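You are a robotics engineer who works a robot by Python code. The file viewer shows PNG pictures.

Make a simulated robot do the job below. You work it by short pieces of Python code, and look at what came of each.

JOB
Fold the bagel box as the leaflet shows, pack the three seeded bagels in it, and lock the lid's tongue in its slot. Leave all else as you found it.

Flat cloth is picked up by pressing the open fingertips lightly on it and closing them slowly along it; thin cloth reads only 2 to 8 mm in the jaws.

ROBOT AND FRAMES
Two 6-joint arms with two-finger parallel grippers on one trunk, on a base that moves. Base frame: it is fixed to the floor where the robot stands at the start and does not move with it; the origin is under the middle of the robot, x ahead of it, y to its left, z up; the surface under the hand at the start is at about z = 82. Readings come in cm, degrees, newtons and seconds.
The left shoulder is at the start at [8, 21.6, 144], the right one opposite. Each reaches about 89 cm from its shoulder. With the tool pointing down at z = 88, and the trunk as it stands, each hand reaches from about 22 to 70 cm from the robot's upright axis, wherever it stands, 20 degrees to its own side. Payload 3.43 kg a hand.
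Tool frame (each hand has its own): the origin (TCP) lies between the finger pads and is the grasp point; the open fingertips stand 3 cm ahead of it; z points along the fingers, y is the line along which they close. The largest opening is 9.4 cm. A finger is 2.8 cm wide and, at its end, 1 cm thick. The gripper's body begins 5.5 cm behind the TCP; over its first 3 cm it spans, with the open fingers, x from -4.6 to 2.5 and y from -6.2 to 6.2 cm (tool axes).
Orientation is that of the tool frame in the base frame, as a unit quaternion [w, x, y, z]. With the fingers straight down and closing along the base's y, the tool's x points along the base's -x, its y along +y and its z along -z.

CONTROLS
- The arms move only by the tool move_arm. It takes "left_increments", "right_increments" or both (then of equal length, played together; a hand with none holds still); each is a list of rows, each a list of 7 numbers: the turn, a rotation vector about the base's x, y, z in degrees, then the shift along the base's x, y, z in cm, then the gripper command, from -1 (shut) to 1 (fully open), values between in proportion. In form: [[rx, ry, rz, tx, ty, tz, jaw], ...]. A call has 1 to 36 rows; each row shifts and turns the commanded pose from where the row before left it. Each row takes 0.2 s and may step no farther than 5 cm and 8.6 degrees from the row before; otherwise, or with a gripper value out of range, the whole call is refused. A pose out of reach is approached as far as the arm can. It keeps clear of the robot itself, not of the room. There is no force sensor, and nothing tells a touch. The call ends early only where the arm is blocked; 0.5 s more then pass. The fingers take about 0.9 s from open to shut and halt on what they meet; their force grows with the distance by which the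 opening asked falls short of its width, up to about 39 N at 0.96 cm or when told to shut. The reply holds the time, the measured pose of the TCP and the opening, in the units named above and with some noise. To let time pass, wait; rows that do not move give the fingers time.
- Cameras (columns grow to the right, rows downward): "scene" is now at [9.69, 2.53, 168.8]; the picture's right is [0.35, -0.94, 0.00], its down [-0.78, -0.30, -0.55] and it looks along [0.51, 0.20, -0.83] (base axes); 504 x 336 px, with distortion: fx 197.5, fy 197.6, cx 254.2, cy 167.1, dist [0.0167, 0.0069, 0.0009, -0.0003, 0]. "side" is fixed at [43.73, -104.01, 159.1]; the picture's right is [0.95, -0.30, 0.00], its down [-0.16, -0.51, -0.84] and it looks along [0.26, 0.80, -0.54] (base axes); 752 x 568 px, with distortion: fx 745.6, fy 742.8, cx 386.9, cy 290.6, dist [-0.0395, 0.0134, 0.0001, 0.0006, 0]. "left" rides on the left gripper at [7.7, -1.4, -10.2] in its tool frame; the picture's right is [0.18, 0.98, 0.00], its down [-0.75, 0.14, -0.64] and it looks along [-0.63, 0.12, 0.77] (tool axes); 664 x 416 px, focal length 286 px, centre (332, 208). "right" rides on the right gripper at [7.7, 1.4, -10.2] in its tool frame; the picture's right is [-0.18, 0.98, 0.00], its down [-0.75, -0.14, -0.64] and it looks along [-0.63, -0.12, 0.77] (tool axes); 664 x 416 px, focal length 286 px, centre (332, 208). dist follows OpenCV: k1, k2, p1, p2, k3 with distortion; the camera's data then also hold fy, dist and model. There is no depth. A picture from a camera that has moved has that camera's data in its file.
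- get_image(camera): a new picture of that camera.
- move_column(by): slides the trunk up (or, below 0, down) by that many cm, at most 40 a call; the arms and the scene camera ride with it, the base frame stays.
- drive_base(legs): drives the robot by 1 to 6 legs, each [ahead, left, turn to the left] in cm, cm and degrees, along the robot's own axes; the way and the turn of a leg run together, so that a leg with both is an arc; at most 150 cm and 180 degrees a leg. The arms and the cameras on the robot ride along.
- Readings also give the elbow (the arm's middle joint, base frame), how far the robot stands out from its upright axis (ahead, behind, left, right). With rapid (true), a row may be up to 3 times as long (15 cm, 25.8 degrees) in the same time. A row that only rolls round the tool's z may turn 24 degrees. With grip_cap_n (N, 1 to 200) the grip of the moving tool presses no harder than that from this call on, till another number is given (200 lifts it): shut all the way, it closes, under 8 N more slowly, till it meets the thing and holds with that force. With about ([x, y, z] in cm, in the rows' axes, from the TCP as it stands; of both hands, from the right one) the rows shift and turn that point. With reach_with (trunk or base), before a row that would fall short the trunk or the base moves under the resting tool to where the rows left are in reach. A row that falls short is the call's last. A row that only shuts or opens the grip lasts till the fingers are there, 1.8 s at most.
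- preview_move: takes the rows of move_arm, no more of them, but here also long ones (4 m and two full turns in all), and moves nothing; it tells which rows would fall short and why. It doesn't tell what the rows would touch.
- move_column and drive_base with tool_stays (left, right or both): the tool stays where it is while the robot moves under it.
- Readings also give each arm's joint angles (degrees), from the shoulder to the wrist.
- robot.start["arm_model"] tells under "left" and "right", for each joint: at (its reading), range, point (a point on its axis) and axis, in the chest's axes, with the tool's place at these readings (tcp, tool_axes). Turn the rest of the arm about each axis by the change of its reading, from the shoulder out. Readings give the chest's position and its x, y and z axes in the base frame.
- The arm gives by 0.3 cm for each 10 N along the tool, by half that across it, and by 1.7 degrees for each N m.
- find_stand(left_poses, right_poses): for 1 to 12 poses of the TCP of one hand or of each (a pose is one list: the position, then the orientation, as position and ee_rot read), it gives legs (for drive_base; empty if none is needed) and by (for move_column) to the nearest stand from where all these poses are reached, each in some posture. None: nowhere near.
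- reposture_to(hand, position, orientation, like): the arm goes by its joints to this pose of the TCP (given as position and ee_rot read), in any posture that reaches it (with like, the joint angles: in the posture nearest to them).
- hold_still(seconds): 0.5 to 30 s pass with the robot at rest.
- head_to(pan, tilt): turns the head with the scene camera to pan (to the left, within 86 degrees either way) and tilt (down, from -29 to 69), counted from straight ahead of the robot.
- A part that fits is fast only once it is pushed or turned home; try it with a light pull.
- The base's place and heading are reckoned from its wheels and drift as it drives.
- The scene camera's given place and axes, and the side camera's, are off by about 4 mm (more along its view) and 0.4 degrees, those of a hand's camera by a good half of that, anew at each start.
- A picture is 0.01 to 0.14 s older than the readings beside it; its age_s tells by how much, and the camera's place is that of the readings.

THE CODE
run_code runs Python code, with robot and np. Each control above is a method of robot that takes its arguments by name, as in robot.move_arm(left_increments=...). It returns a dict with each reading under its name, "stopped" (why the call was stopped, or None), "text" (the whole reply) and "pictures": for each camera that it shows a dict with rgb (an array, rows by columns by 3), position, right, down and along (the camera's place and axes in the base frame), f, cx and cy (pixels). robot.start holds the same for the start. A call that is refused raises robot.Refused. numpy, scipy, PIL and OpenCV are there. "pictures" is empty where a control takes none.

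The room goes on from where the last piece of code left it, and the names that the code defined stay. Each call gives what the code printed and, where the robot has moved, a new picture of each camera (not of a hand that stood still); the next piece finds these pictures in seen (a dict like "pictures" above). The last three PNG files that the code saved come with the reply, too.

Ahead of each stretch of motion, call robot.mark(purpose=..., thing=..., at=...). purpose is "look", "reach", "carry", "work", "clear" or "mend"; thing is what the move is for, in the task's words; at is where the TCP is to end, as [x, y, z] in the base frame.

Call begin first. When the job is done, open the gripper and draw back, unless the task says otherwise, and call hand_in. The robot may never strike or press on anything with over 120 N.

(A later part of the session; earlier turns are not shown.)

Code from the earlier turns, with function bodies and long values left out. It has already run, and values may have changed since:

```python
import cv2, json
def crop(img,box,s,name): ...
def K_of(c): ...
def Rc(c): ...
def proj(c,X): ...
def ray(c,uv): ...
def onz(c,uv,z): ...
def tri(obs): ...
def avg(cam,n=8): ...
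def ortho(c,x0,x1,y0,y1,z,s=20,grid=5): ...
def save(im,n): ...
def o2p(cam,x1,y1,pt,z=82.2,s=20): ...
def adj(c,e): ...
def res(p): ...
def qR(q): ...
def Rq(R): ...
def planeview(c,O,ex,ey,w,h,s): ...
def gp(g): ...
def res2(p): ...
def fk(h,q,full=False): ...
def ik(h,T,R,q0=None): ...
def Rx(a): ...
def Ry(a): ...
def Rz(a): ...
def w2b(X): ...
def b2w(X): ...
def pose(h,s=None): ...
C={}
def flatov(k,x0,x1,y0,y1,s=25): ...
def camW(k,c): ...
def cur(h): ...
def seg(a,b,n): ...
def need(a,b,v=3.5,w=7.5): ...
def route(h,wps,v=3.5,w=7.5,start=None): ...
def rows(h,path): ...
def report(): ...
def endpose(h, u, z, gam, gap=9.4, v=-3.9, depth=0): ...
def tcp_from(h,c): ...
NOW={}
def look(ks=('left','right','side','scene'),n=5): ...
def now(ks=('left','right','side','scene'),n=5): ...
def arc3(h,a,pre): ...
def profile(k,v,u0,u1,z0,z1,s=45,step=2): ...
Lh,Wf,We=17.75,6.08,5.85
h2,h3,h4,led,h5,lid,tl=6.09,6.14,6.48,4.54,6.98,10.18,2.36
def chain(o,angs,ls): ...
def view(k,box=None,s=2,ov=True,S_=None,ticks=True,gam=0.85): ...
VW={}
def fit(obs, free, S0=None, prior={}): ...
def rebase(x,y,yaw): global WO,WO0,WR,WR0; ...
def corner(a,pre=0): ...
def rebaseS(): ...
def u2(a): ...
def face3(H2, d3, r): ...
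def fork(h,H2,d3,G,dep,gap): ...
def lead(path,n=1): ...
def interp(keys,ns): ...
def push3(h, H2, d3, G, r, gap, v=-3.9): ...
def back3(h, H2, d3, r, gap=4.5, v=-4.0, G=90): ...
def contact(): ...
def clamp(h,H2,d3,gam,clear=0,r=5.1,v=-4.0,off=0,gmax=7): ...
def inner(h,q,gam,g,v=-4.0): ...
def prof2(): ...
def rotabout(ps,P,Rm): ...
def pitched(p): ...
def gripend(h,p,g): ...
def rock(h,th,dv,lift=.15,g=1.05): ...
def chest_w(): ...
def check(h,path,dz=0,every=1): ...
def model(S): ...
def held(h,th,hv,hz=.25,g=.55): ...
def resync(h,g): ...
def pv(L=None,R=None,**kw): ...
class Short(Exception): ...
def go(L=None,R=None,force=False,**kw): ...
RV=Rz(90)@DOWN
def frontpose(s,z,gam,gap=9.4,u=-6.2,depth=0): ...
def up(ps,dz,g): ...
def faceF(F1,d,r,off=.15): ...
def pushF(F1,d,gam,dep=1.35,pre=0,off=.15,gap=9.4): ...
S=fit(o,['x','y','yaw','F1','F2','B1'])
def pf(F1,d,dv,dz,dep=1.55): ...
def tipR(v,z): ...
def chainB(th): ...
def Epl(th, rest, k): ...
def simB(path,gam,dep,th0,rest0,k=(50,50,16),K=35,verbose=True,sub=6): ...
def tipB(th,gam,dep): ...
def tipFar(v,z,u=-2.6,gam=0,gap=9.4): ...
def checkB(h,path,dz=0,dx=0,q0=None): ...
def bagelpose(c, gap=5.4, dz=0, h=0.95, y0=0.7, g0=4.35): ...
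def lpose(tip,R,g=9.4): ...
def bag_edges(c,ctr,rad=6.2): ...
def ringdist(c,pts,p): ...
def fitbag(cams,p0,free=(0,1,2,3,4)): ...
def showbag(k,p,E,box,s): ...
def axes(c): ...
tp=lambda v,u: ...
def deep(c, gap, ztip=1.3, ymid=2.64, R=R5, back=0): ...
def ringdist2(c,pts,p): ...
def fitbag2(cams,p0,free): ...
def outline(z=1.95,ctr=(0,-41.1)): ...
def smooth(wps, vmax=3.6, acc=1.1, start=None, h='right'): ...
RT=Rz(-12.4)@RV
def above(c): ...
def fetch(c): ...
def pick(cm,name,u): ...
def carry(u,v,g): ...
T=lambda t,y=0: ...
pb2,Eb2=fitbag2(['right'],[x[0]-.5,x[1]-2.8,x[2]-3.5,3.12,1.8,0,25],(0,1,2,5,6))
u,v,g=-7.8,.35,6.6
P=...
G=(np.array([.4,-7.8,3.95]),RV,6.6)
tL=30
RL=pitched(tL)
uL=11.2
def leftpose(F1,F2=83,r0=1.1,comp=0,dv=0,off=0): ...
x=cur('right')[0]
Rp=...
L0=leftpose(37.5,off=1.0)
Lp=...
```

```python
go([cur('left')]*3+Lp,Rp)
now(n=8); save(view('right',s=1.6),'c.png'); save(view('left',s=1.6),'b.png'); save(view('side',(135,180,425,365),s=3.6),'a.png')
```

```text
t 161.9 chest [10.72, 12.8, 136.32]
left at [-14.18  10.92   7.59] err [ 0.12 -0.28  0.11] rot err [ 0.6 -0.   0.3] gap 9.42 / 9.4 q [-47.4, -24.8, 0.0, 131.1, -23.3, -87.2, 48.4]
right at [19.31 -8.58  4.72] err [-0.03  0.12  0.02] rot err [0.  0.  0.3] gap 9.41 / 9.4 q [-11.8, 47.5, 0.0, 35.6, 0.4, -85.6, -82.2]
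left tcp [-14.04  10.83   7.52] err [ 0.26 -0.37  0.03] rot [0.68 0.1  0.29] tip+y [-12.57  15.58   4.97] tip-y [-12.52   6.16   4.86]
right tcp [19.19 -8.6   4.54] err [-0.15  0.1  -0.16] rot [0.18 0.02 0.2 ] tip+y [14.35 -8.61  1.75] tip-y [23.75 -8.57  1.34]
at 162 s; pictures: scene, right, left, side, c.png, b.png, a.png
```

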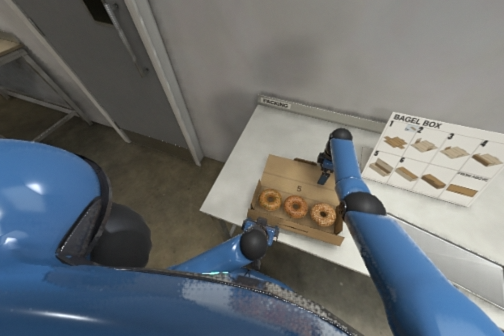

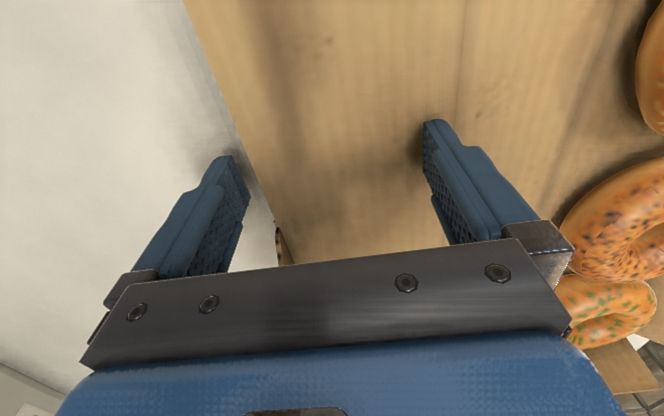

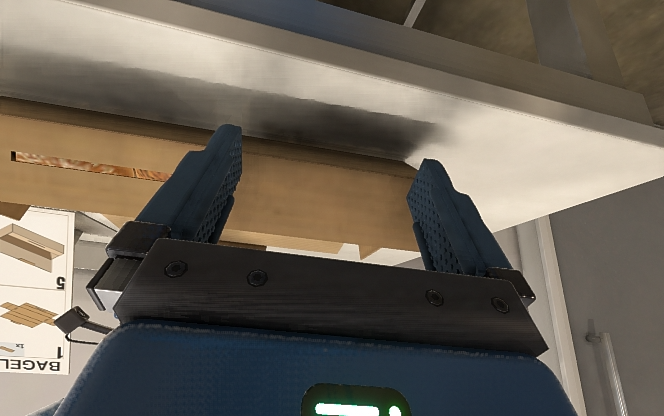

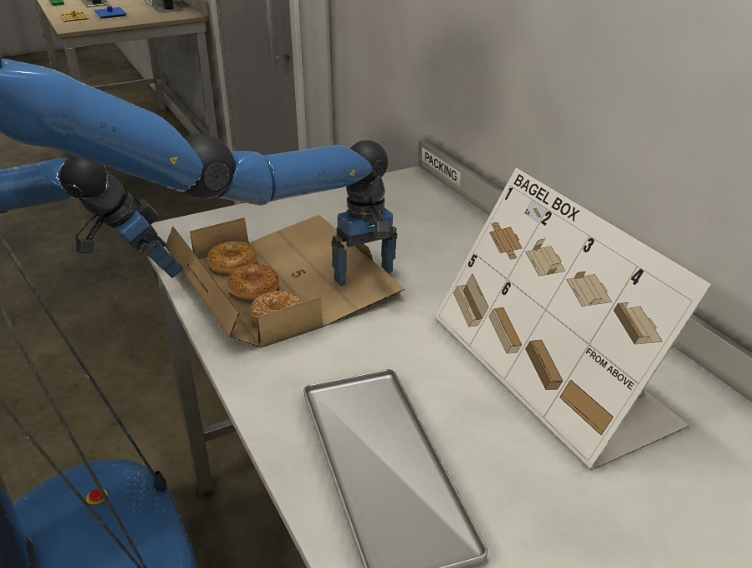

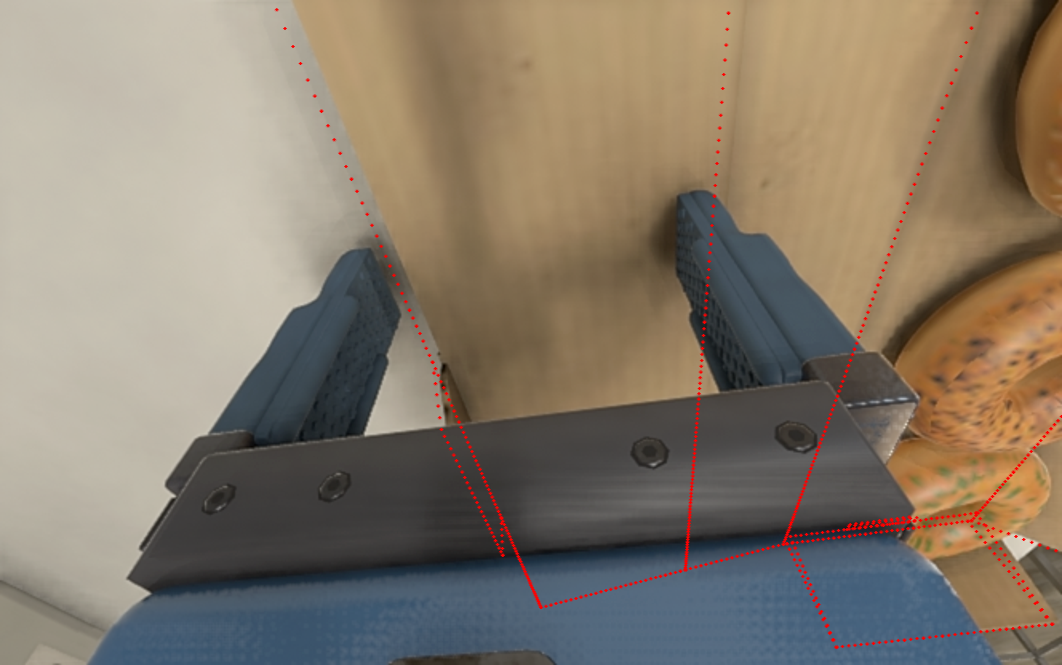

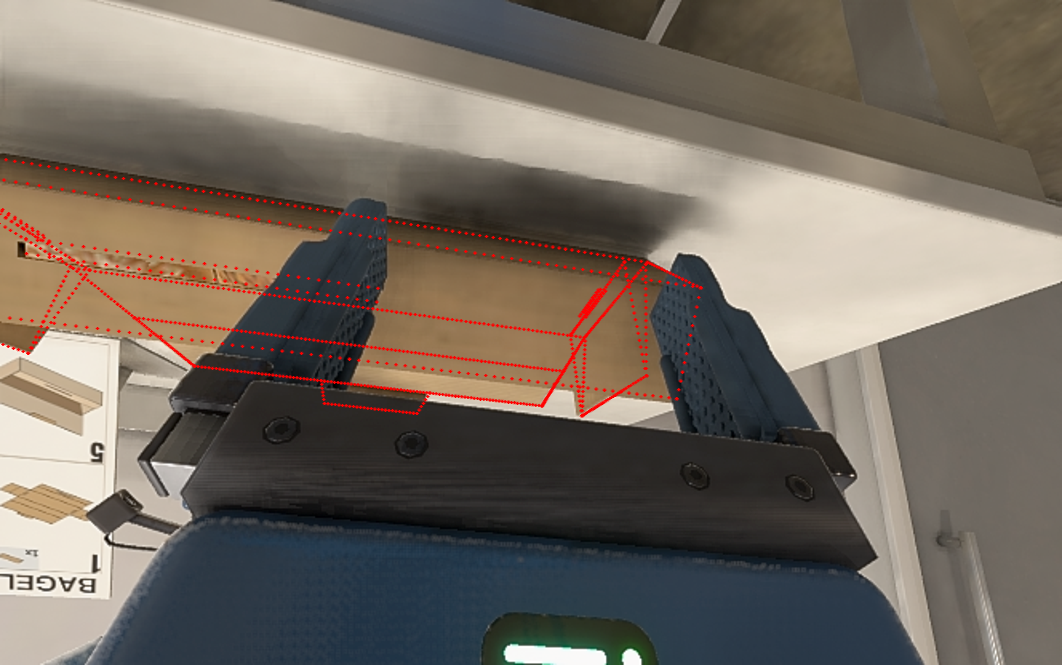

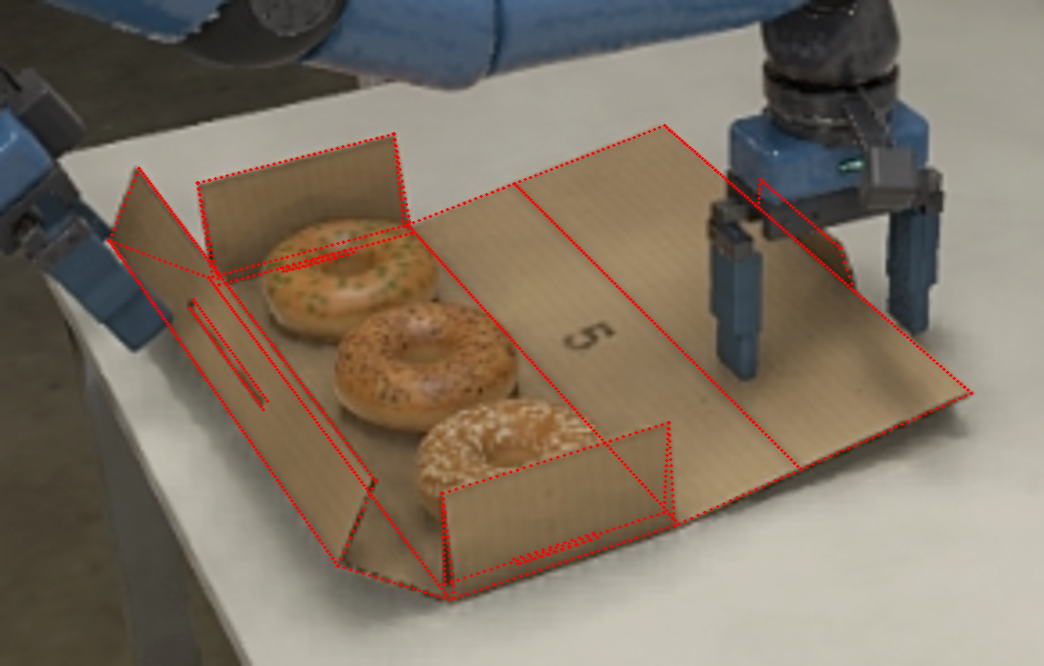

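```python
c=C['right']
for uv in ((294,2),(385,225),(441,352)): print('lid edge',onz(c,(np.array(uv)+.5)/1.6-.5,2.3).round(2))
print('B1 crease',onz(c,(np.array([738,100])+.5)/1.6-.5,1.05).round(2))
im=view('side',(195,230,320,330),s=8,ov=False)
for b in ((0,11),(0,0),(0,-11)):
    a=np.linspace(0,2*np.pi,60,endpoint=False)
    for rr,zz in ((4.87,2.0),(3.1,3.75)):
        X=np.c_[b[0]+rr*np.cos(a),b[1]+rr*np.sin(a),np.full(60,zz)]
        for q in (proj(C['side'],X)+.5-[195,230])*8-.5: cv2.circle(im,(int(q[0]),int(q[1])),1,(0,255,255),-1)
save(im,'a.png')
Lp=[leftpose(38,dv=-.1)]+[leftpose(f,comp=cp,dv=dv) for f,cp,dv in ((44,.15,-.05),(52,.2,0),(61,.25,.05),(70,.3,.1),(78,.35,.15),(85,.4,.2),(91,.45,.2))]
for q in Lp: print(q[0].round(2),(q[0]+RL@[-1.35,0,3]).round(2))
```

```text
lid edge [[ 22.69 -16.11   2.3 ]]
lid edge [[ 22.76 -10.89   2.3 ]]
lid edge [[22.67 -5.92  2.3 ]]
B1 crease [[ 12.54 -11.95   1.05]]
[-13.49  11.2    7.02] [-10.82  11.2    5.09]
[-12.79  11.2    7.37] [-10.12  11.2    5.45]
[-11.92  11.2    7.83] [-9.25 11.2   5.91]
[-10.9   11.2    8.22] [-8.23 11.2   6.29]
[-9.87 11.2   8.48] [-7.2  11.2   6.56]
[-8.98 11.2   8.67] [-6.31 11.2   6.75]
[-8.19 11.2   8.73] [-5.52 11.2   6.81]
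[-7.55 11.2   8.71] [-4.88 11.2   6.78]
at 162 s; pictures: a.png
```

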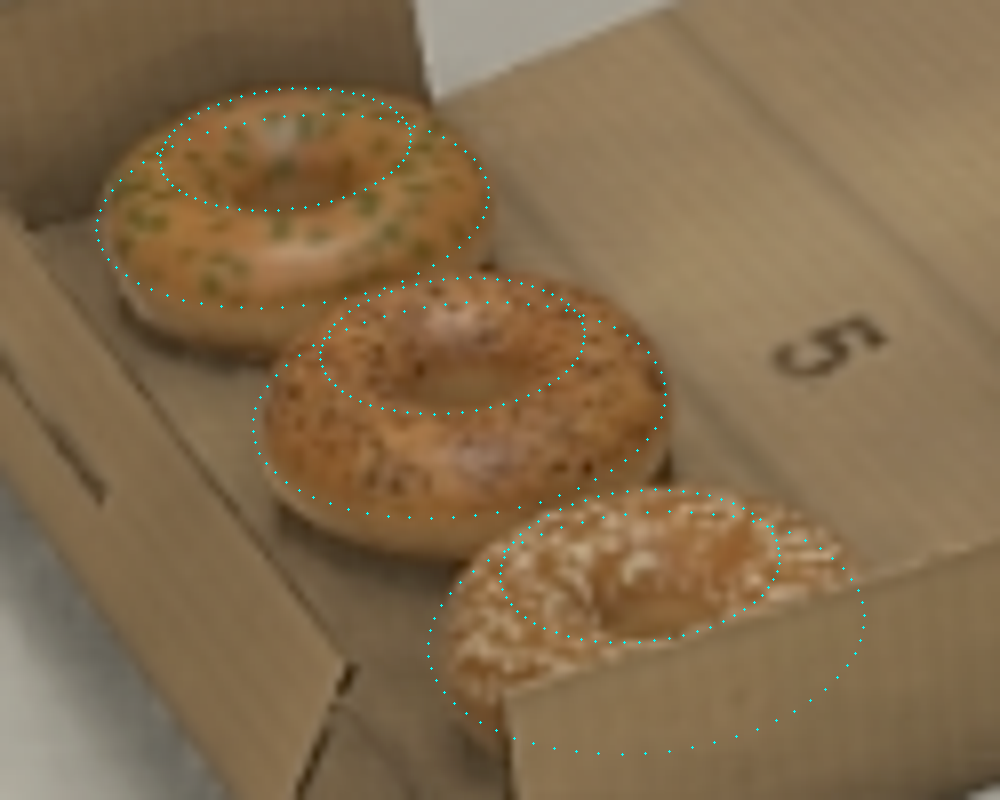

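```python
Lp=[leftpose(37.5,dv=-.1,off=.4),leftpose(38.5,dv=-.1,comp=.05)]+Lp[1:-1]+[leftpose(89.5,comp=.48,dv=.2),leftpose(91,comp=.55,dv=.22)]
Rp=[tipFar(23.25,1.2,-8.7,2.5),tipFar(22.83,1.1,-8.7,2.5)]
robot.mark(purpose='work',thing='front wall of the bagel box',at=list(w2b(Lp[-1][0])))
go(Lp,Rp)
S.update(F1=91,F2=84)
now(n=8); save(view('right',s=1.6),'c.png'); save(view('left',s=1.6),'b.png'); save(view('side',(135,180,425,365),s=3.6),'a.png')
```

```text
t 164.3 chest [10.55, 12.54, 136.42]
left at [-7.87 11.04  9.3 ] err [-0.34 -0.16  0.69] rot err [-0.1 -0.1 -0.3] gap 9.34 / 9.4 q [-34.6, -16.7, 0.0, 128.2, -17.9, -87.1, 35.1]
right at [18.33 -8.63  4.61] err [0.06 0.07 0.31] rot err [-0.  -0.5  0.2] gap 9.41 / 9.4 q [-11.9, 44.0, 0.0, 41.8, 0.3, -87.8, -81.9]
left tcp [-7.64 11.05  8.99] err [-0.1  -0.15  0.39] rot [ 0.01 -0.11 -0.06] tip+y [-6.13 15.72  6.4 ] tip-y [-6.14  6.38  6.4 ]
right tcp [18.23 -8.68  4.26] err [-0.04  0.02 -0.04] rot [ 0.21 -0.5   0.11] tip+y [13.42 -8.68  1.43] tip-y [22.82 -8.66  1.1 ]
at 164 s; pictures: scene, right, left, side, c.png, b.png, a.png
```

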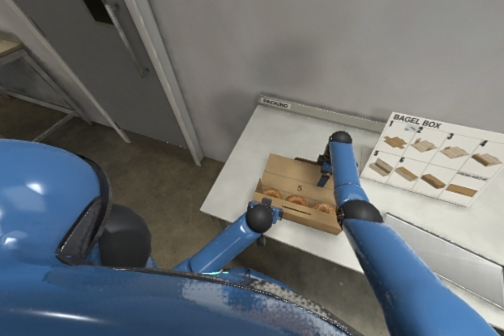

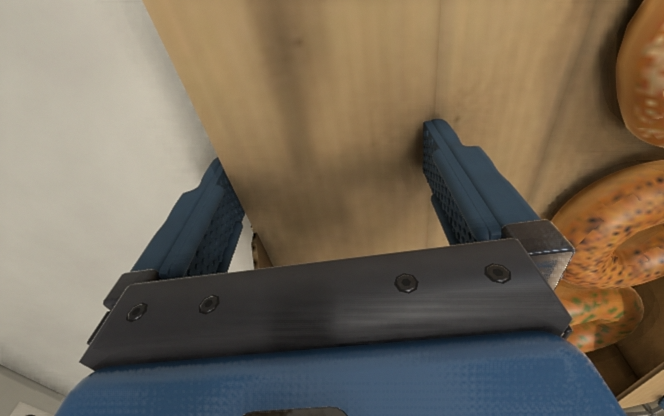

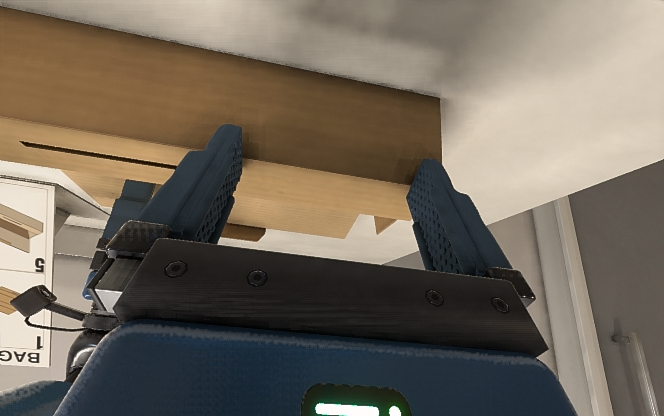

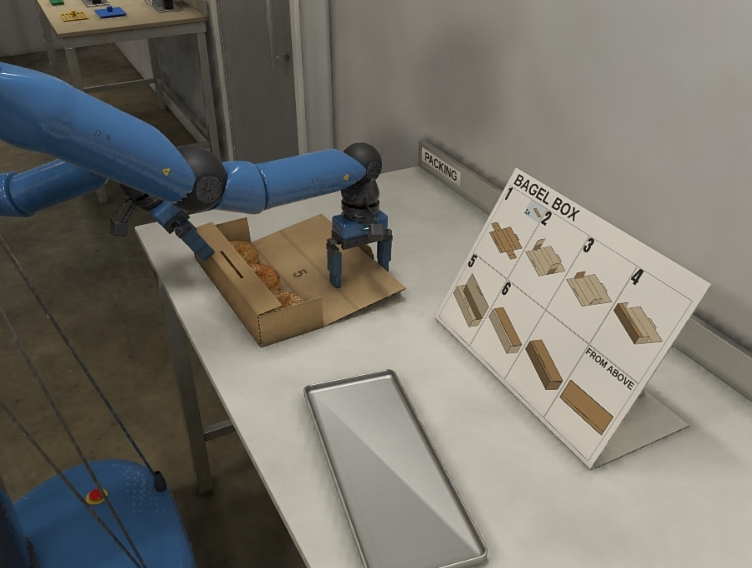

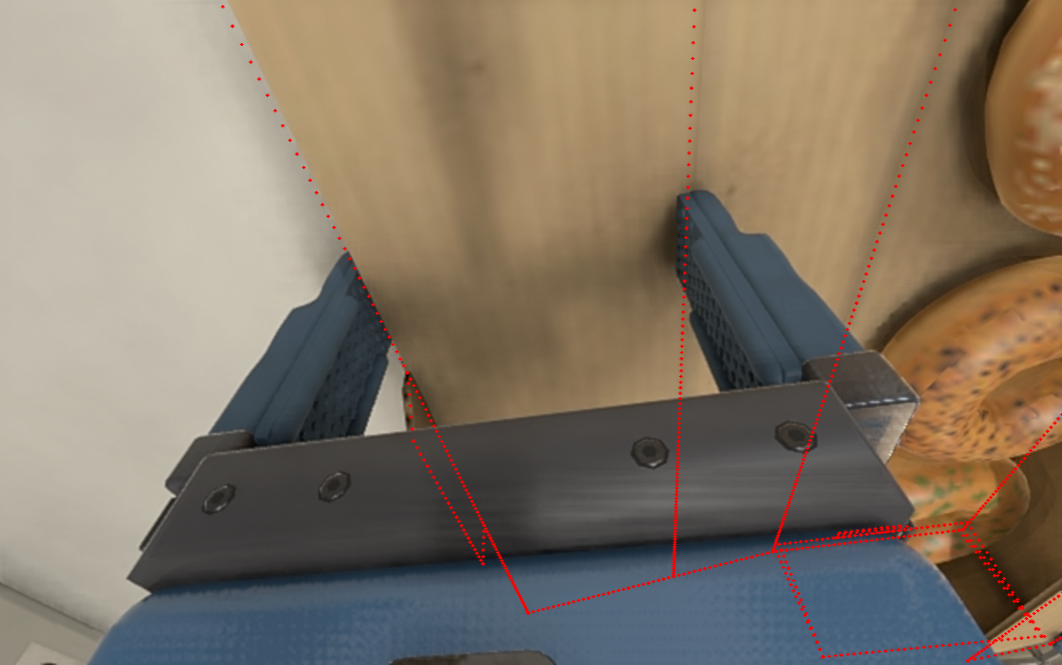

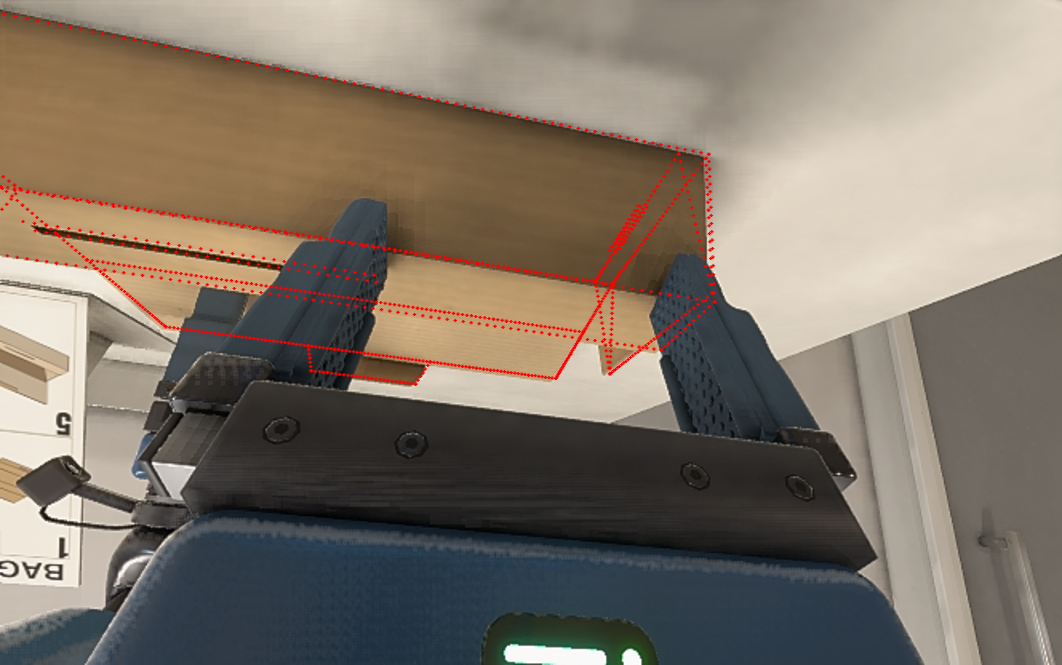

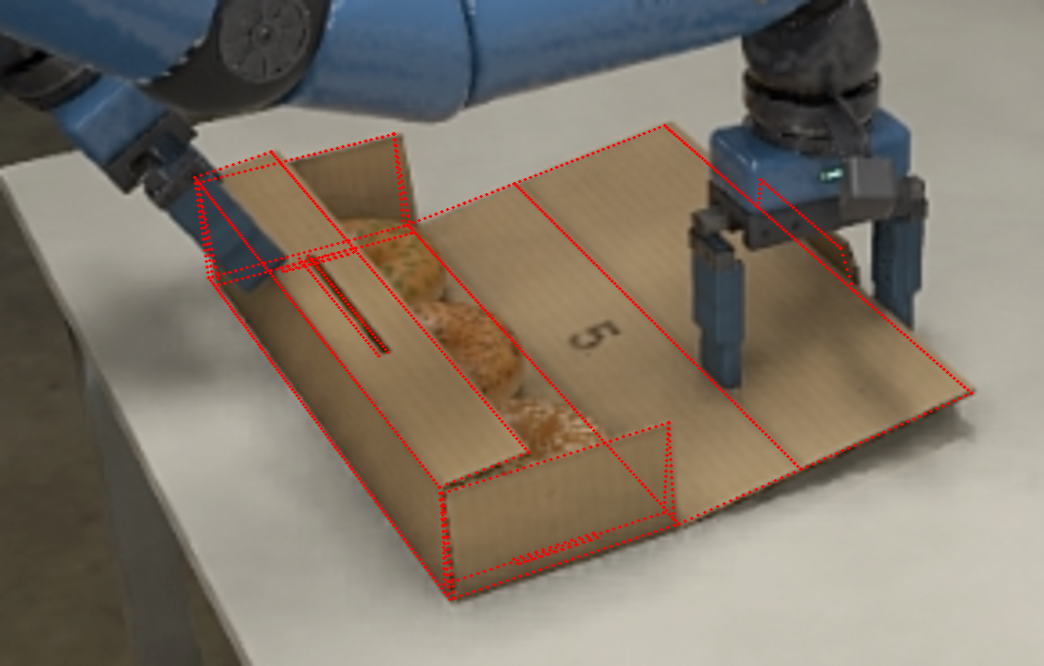

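```python
x0B=6.02
def lidpose(B1,B2,gam,dep=1.15,comp=0,ff=0,u=-8.7,dv=0,dz=0):
    H=np.array([x0B,.1]); K=H+h5*u2(B1); ph=B1+B2; Eg=K+lid*u2(ph)
    a=max(ph,90-gam); tip=Eg-dep*u2(a)
    if ph>90-gam: tip=tip+.12*u2(ph-90)
    ax=(H-Eg)/np.linalg.norm(H-Eg) if B1<88 else -u2(ph)
    tip=tip+comp*ax+ff*u2(ph+90)
    return tipFar(tip[0]+dv,tip[1]+dz,u,gam)
k1=[(10,1,2.5,.32,0),(15,2,1.5,.35,0),(22,4,0,.35,.03),(30,6.5,-2.5,.35,.06),(38,9,-5,.33,.1),(46,11,-8,.3,.12)]
k2=[(54,12,-11,.28,.12),(62,12,-14.5,.25,.12),(70,12,-17.5,.25,.12),(78,13,-20.5,.22,.14),(85,15,-23,.2,.16),(90,21,-25,.15,.2),(91,32,-25.5,.12,.22),(91,44,-24,.12,.2),(91,55,-21.5,.12,.2),(90.5,63,-19,.12,.18)]
P1=[lidpose(a,b,g,comp=c_,ff=f) for a,b,g,c_,f in k1]; P2=[lidpose(a,b,g,comp=c_,ff=f) for a,b,g,c_,f in k2]
print((lidpose(7.2,0,2.5)[0]-cur('right')[0]).round(2))
check('right',P1+P2+[lidpose(87,80,-13),lidpose(90,90,-9)])
robot.mark(purpose='work',thing='back wall and lid of the bagel box',at=list(w2b(P2[-1][0])))
go(None,P1)
S.update(x=.2,B1=45,B2=13)
now(n=8); save(view('right',s=1.6),'c.png'); save(view('left',s=1.6),'b.png'); save(view('side',(135,150,425,365),s=3.6),'a.png')
```

```text
[ 0.16 -0.    0.  ]
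0 [18.  -8.7  5.2] [-12.  43.  45.   0. -90. -82.] 0.0 cam z 15.6
1 [17.5 -8.7  6.8] [-12.  41.  52.   0. -94. -82.] 0.0 cam z 17.1
2 [16.6 -8.7  8.9] [-12.  37.  62.   0. -99. -81.] 0.0 cam z 19.2
3 [15.1 -8.7 11.1] [ -13.   33.   73.   -0. -104.  -81.] 0.0 cam z 21.3
4 [13.3 -8.7 13.1] [ -13.   30.   83.   -1. -108.  -81.] 0.0 cam z 23.2
5 [11.2 -8.7 14.7] [ -14.   25.   92.   -1. -110.  -81.] 0.0 cam z 24.6
6 [ 9.1 -8.7 15.8] [ -14.   21.  101.   -2. -111.  -80.] 0.0 cam z 25.6
7 [ 6.9 -8.7 16.5] [ -15.   17.  108.   -3. -111.  -80.] 0.0 cam z 26.1
8 [ 4.6 -8.7 16.9] [ -16.   13.  115.   -4. -110.  -79.] 0.0 cam z 26.3
9 [ 2.1 -8.7 17. ] [ -17.    8.  121.   -5. -109.  -79.] 0.0 cam z 26.1
10 [-0.3 -8.7 16.7] [ -19.    3.  126.   -6. -107.  -78.] 0.0 cam z 25.6
11 [-2.8 -8.7 16.1] [ -20.   -3.  130.   -7. -104.  -76.] 0.0 cam z 24.8
12 [-4.6 -8.7 15.2] [ -22.   -6.  132.   -8. -101.  -75.] 0.0 cam z 23.9
13 [-6.  -8.7 14.2] [ -22.   -8.  133.   -8. -101.  -74.] 0.0 cam z 23.0
14 [-7.  -8.7 13.1] [ -22.   -9.  132.   -7. -102.  -74.] 0.0 cam z 22.1
15 [-7.5 -8.7 12.3] [ -22.   -9.  131.   -6. -104.  -74.] 0.0 cam z 21.6
16 [-7.6 -8.7 11.1] [ -21.   -7.  127.   -4. -108.  -74.] 0.0 cam z 20.8
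17 [-8.1 -8.7  9.4] [ -20.   -6.  124.   -3. -109.  -74.] 0.0 cam z 19.4
t 166.0 chest [10.52, 12.55, 136.42]
left at [-7.86 11.05  9.3 ] err [-0.33 -0.15  0.69] rot err [-0.1 -0.1 -0.3] gap 9.34 / 9.4 q [-34.6, -16.7, 0.0, 128.2, -17.9, -87.1, 35.1]
right at [11.07 -8.42 14.94] err [-0.15  0.28  0.28] rot err [ 0.2 -0.2 -0.1] gap 9.41 / 9.4 q [-13.8, 25.5, 0.0, 93.0, -1.2, -110.5, -80.2]
left tcp [-7.62 11.05  8.99] err [-0.08 -0.15  0.39] rot [-0.   -0.17 -0.08] tip+y [-6.1  15.72  6.4 ] tip-y [-6.12  6.38  6.4 ]
right tcp [11.09 -8.49 14.72] err [-0.13  0.21  0.06] rot [ 0.44 -0.04 -0.19] tip+y [ 6.85 -8.45 11.09] tip-y [16.17 -8.49 12.41]
at 166 s; pictures: scene, right, side, c.png, b.png, a.png
```

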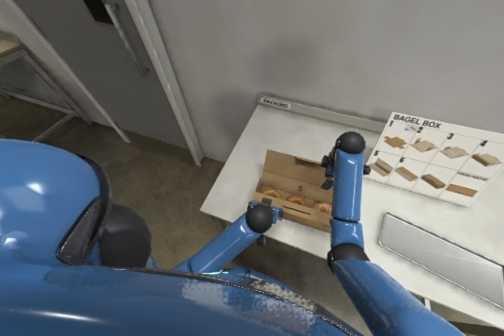

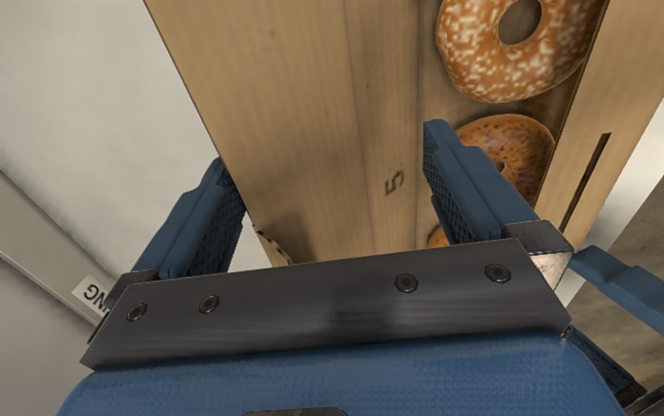

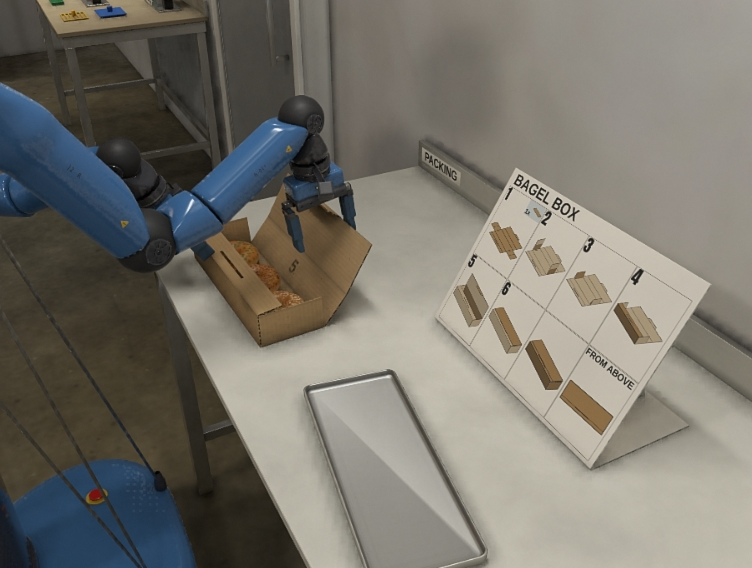

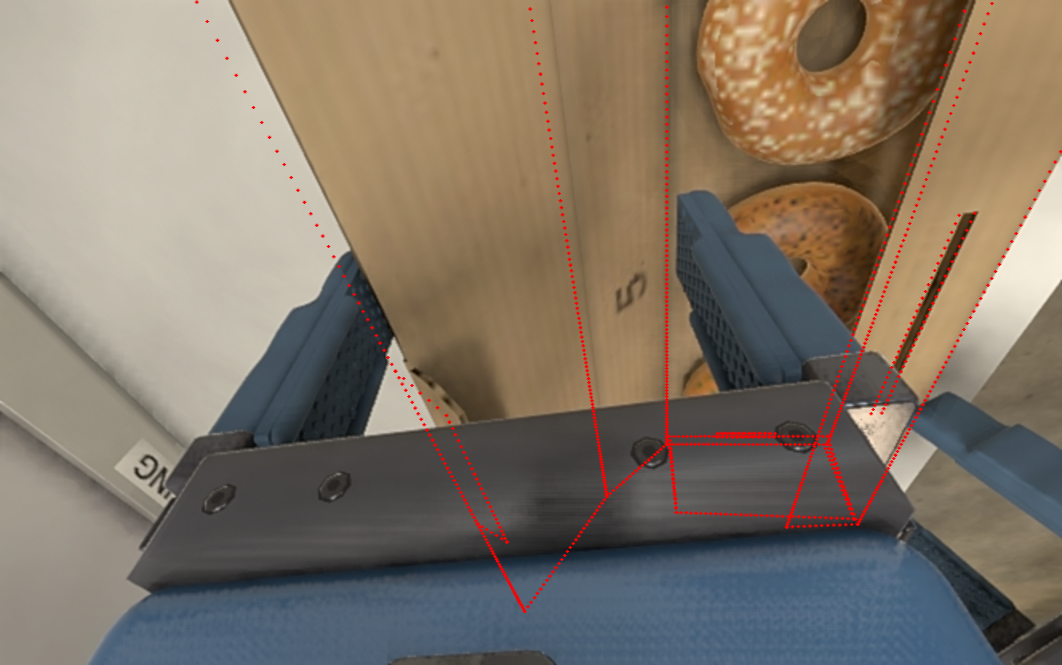

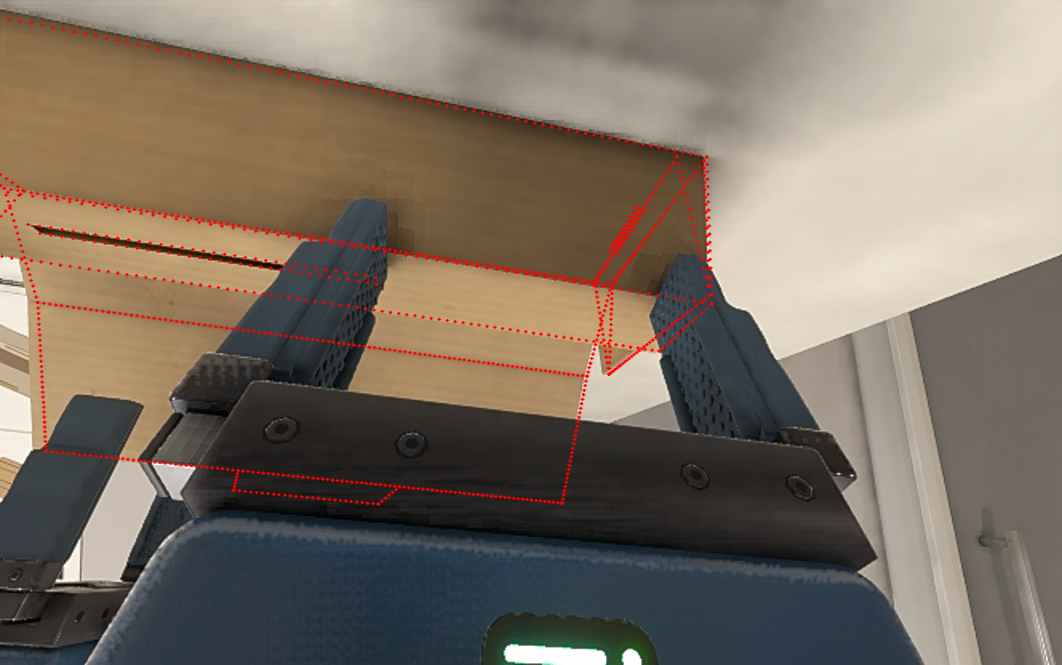

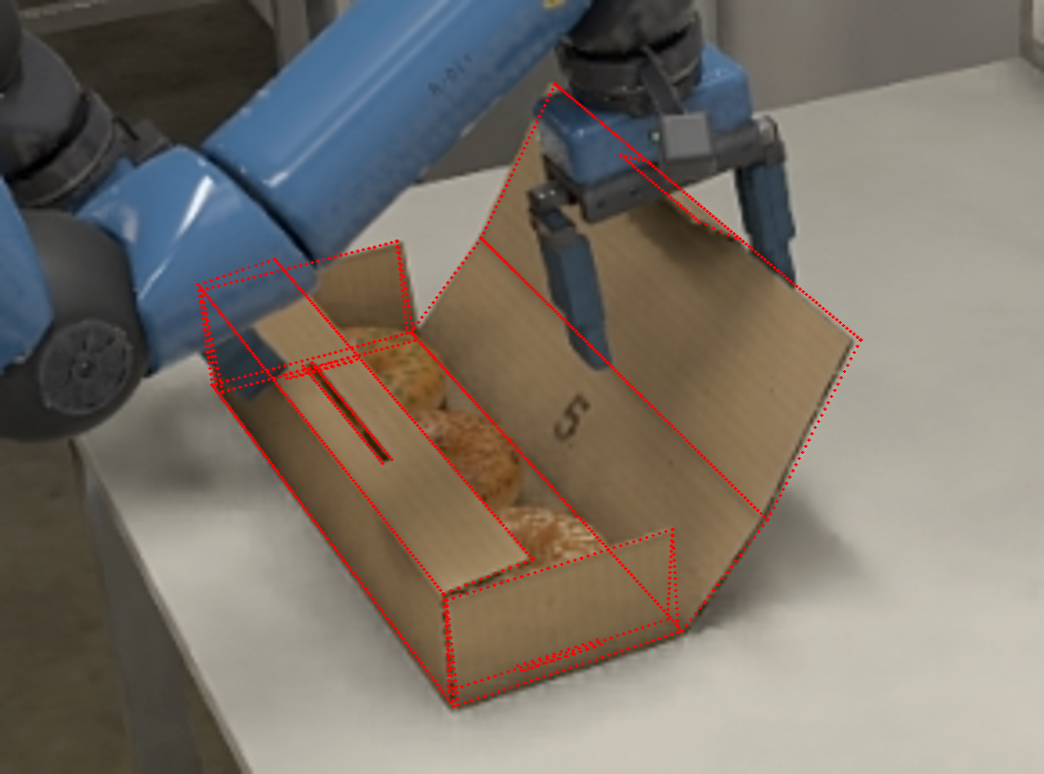

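```python
go(None,P2)
S.update(x=.15,B1=90.5,B2=63)
now(n=8); save(view('right',s=1.6),'c.png'); save(view('left',s=1.6),'b.png'); save(view('side',(165,170,365,365),s=5),'a.png')
```

```text
t 168.3 chest [10.55, 12.56, 136.42]
left at [-7.59 10.95  9.2 ] err [-0.05 -0.25  0.59] rot err [-0.4 -0.5  0. ] gap 9.36 / 9.4 q [-34.5, -16.6, 0.0, 128.1, -17.9, -86.8, 35.3]
right at [-7.76 -8.65 12.61] err [-0.29  0.05  0.3 ] rot err [ 0.4 -0.4  0.1] gap 9.41 / 9.4 q [-22.2, -9.6, 0.0, 131.7, -5.9, -103.6, -73.8]
left tcp [-7.57 11.05  9.18] err [-0.03 -0.15  0.58] rot [-0.39 -0.4  -0.1 ] tip+y [-6.04 15.71  6.56] tip-y [-6.06  6.35  6.63]
right tcp [-7.89 -8.66 12.34] err [-0.43  0.04  0.04] rot [ 0.39 -0.38 -0.04] tip+y [-11.33  -8.63   7.95] tip-y [-2.46 -8.65 11.07]
at 168 s; pictures: scene, right, side, c.png, b.png, a.png
```

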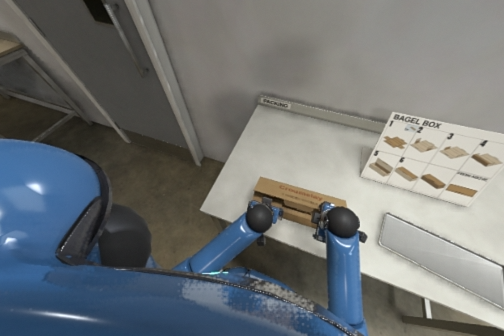

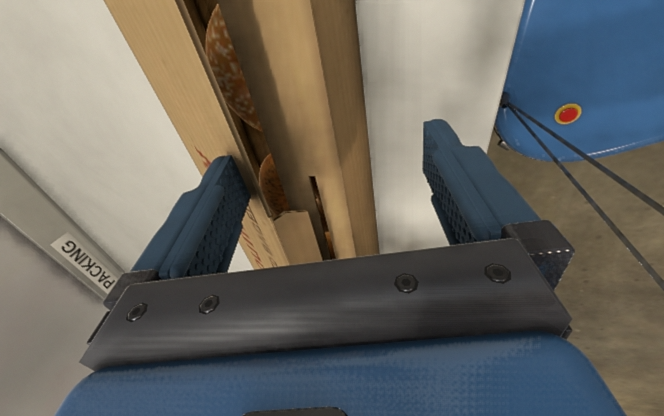

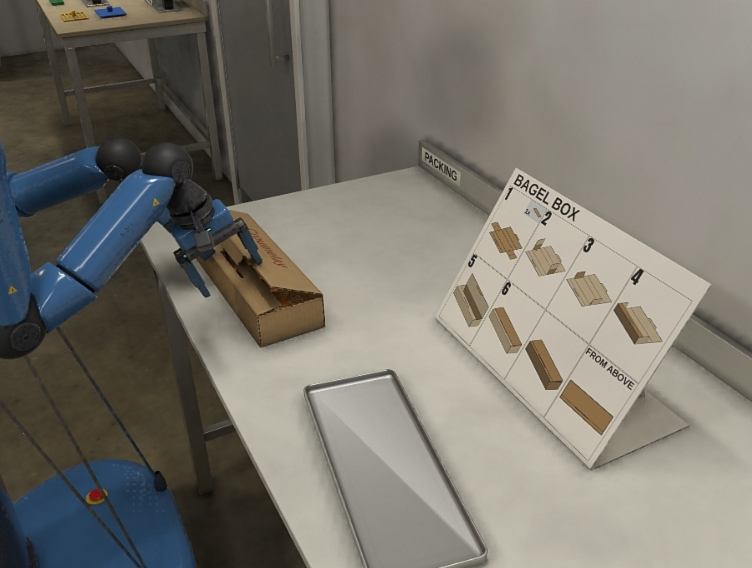

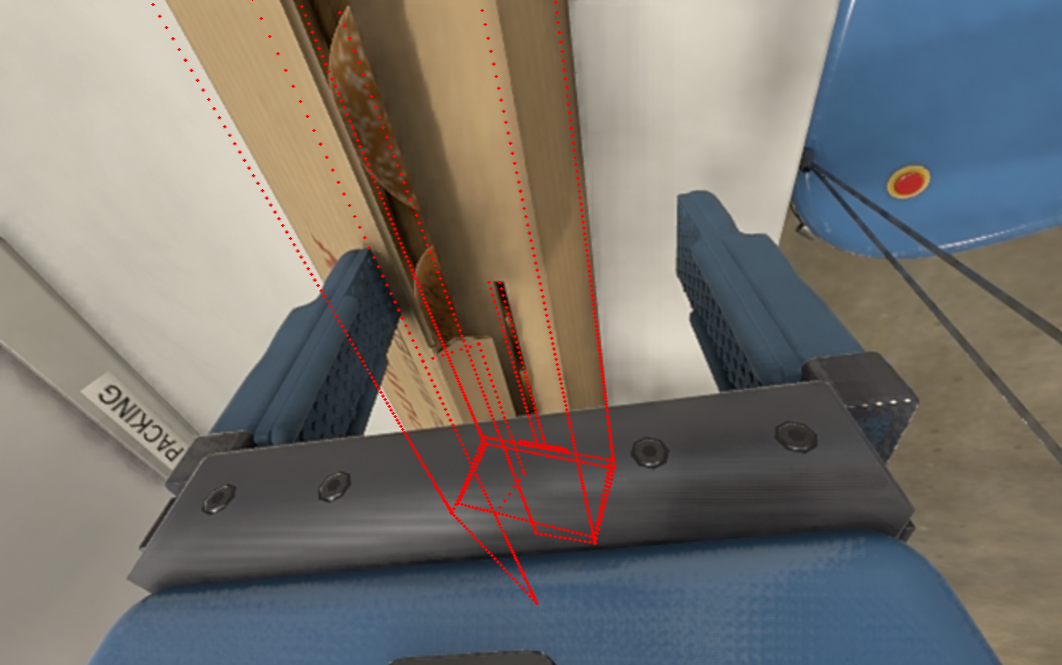

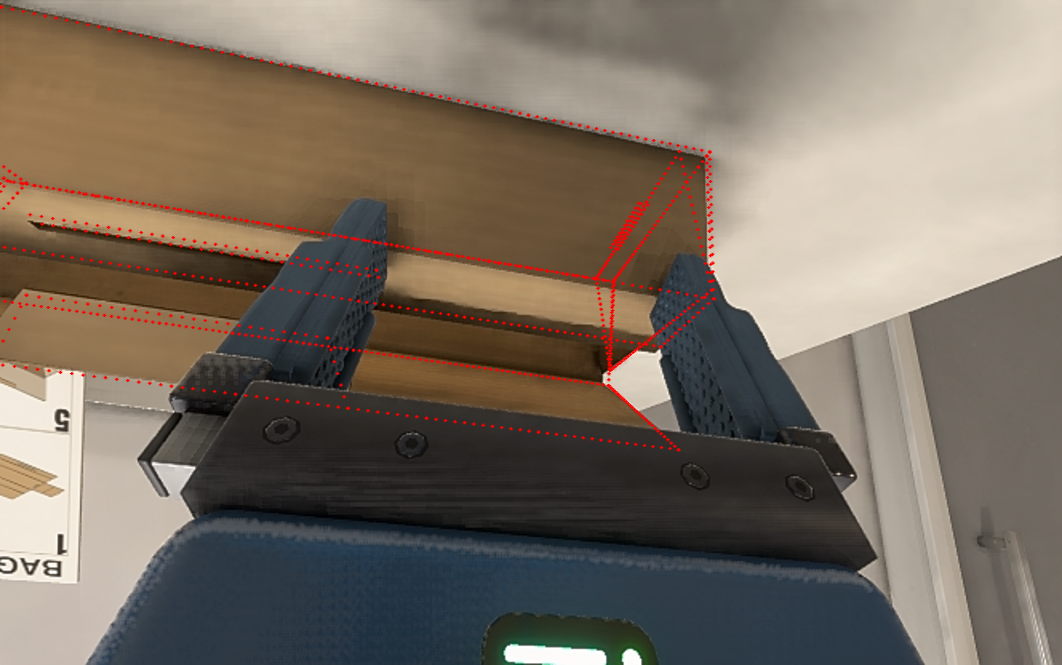

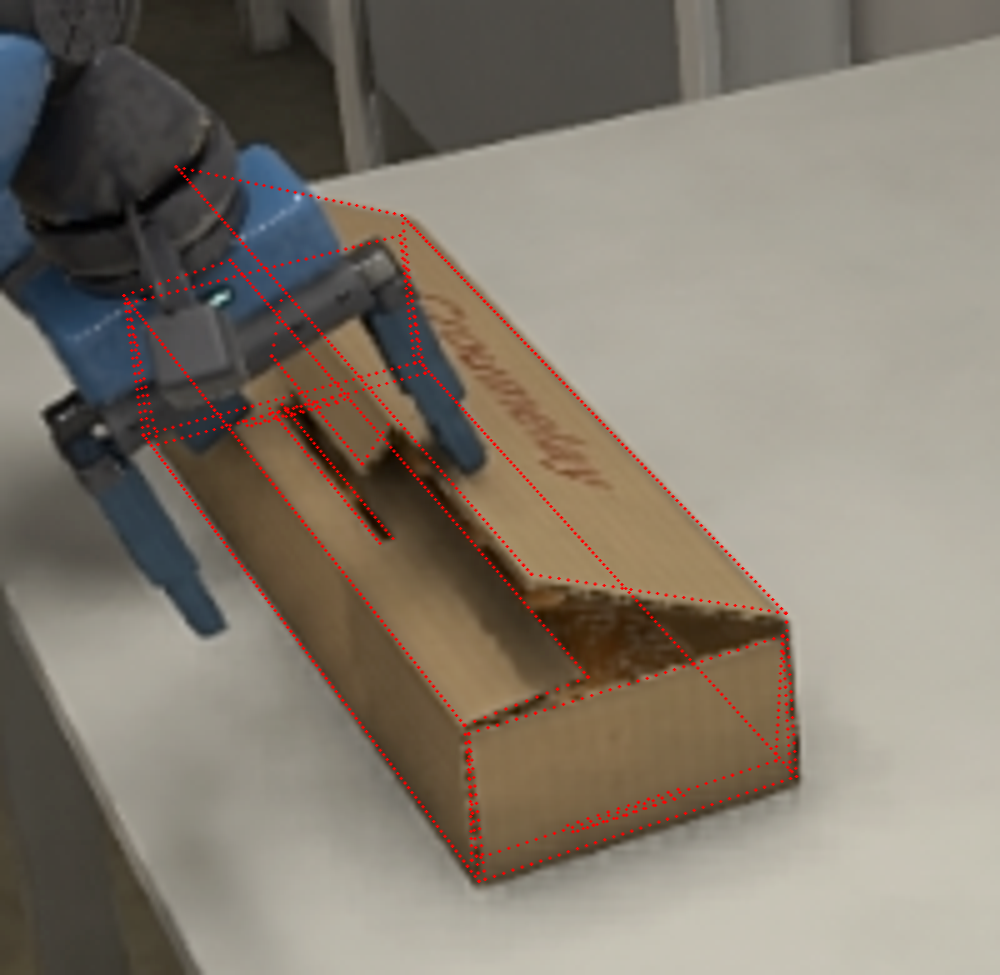

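```python
look(('left','right','side'),n=12)
save(view('right',(250,160,370,270),s=9,ov=False),'a.png'); save(view('left',(0,100,190,250),s=5.5,ov=False,gam=.7),'b.png')
print(C['right']['position'],C['left']['position'])
```

```text
[-12.6119395  -16.12181838  21.11234033] [-19.66738247   9.69042076  14.10340247]
at 168 s; pictures: a.png, b.png
```

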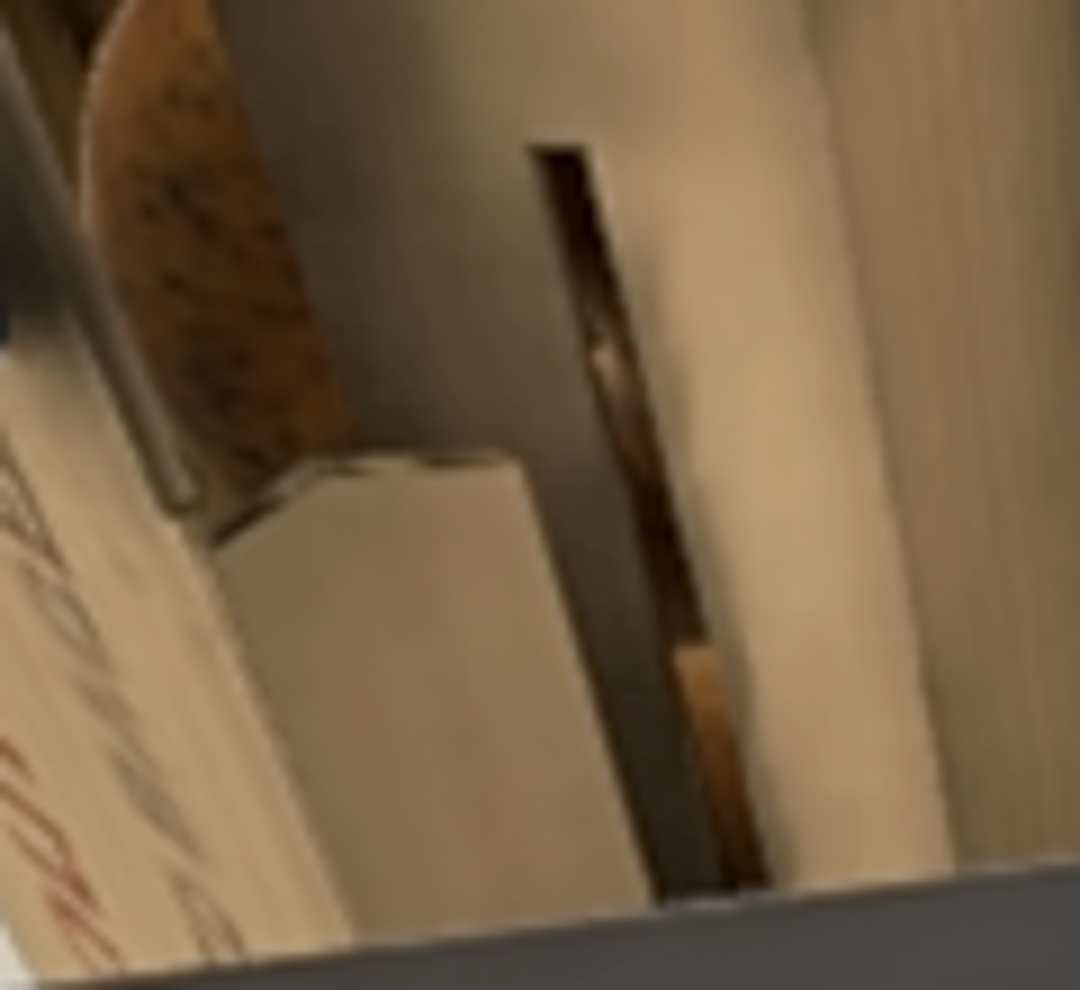

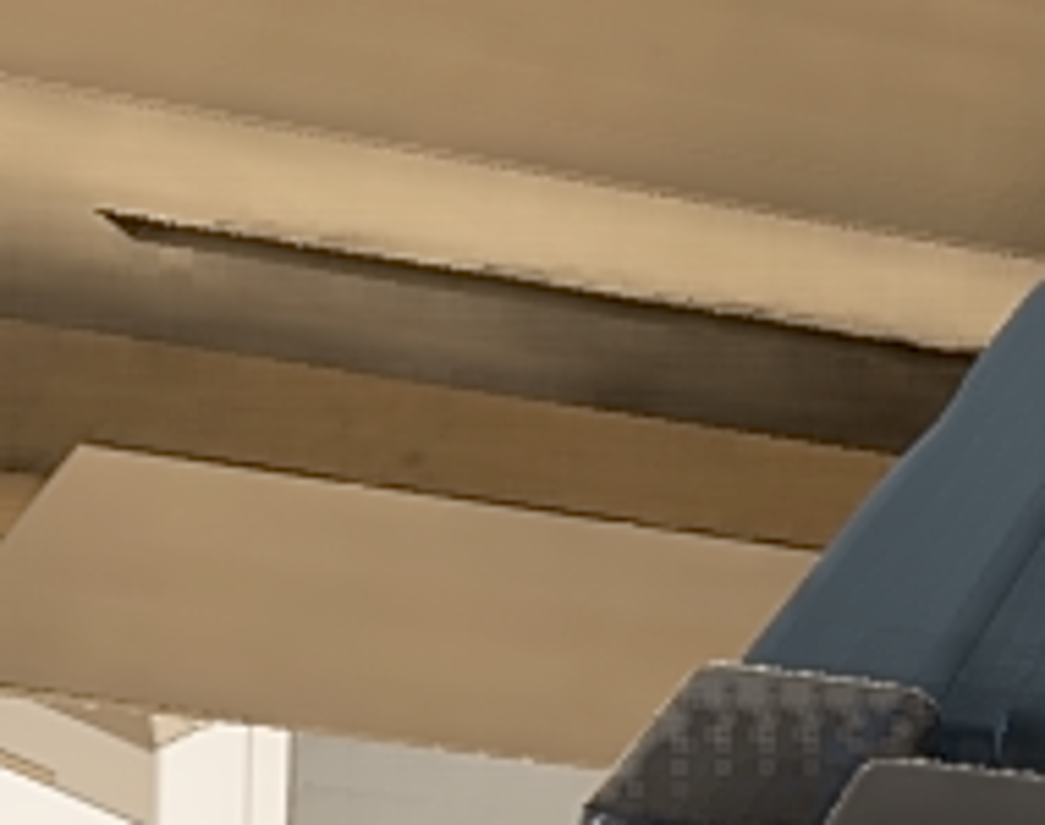

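```python
def plane(k,a,b):
    box,s=VW[k]; d=ray(C[k],(np.array([a,b],float)+.5)/s+box[:2]-.5); n=np.cross(d[0],d[1]); n/=np.linalg.norm(n); return n,n@C[k]['position']
def cut(pr,pl,u=-2.5):
    A=np.array([pr[0][[0,2]],pl[0][[0,2]]]); return np.linalg.solve(A,[pr[1]-pr[0][1]*u,pl[1]-pl[0][1]*u])
L_={'slot near':(((586,146),(773,884)),((92,208),(975,352))),'tip':(((521,462),(655,902)),((80,444),(822,549))),'root':(((216,550),(354,942)),((0,686),(600,771))),
    'front crease':(((826,100),(955,865)),((0,74),(1040,262))),'ledge edge':(((210,0),(361,445)),((0,317),(895,455)))}
M={n:cut(plane('right',*a),plane('left',*b)) for n,(a,b) in L_.items()}
for n in M: print(n,M[n].round(2))
pr=plane('right',(527,145),(716,885)); z=M['slot near'][1]+.05; print('slot far',((pr[1]+2.5*pr[0][1]-pr[0][2]*z)/pr[0][0]).round(2))
d=M['tip']-M['root']; print('tongue dir',np.degrees(np.arctan2(d[1],d[0]))%360,np.linalg.norm(d))
x,R=NOW['right']; print('finger tip',(x+R@[0,-4.7,3]).round(2),'cmd',(cur('right')[0]+cur('right')[1]@[0,-4.7,3]).round(2))
```

```text
slot near [-4.46  7.27]
tip [-4.7   9.64]
root [-3.5  11.69]
front crease [-6.25  7.01]
ledge edge [-1.78  7.51]
slot far -3.95
tongue dir 239.64257413655912 2.381448598251963
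finger tip [-2.46 -8.65 11.07] cmd [-2.04 -8.7  11.  ]
at 168 s; pictures: none, as the robot has not moved
```

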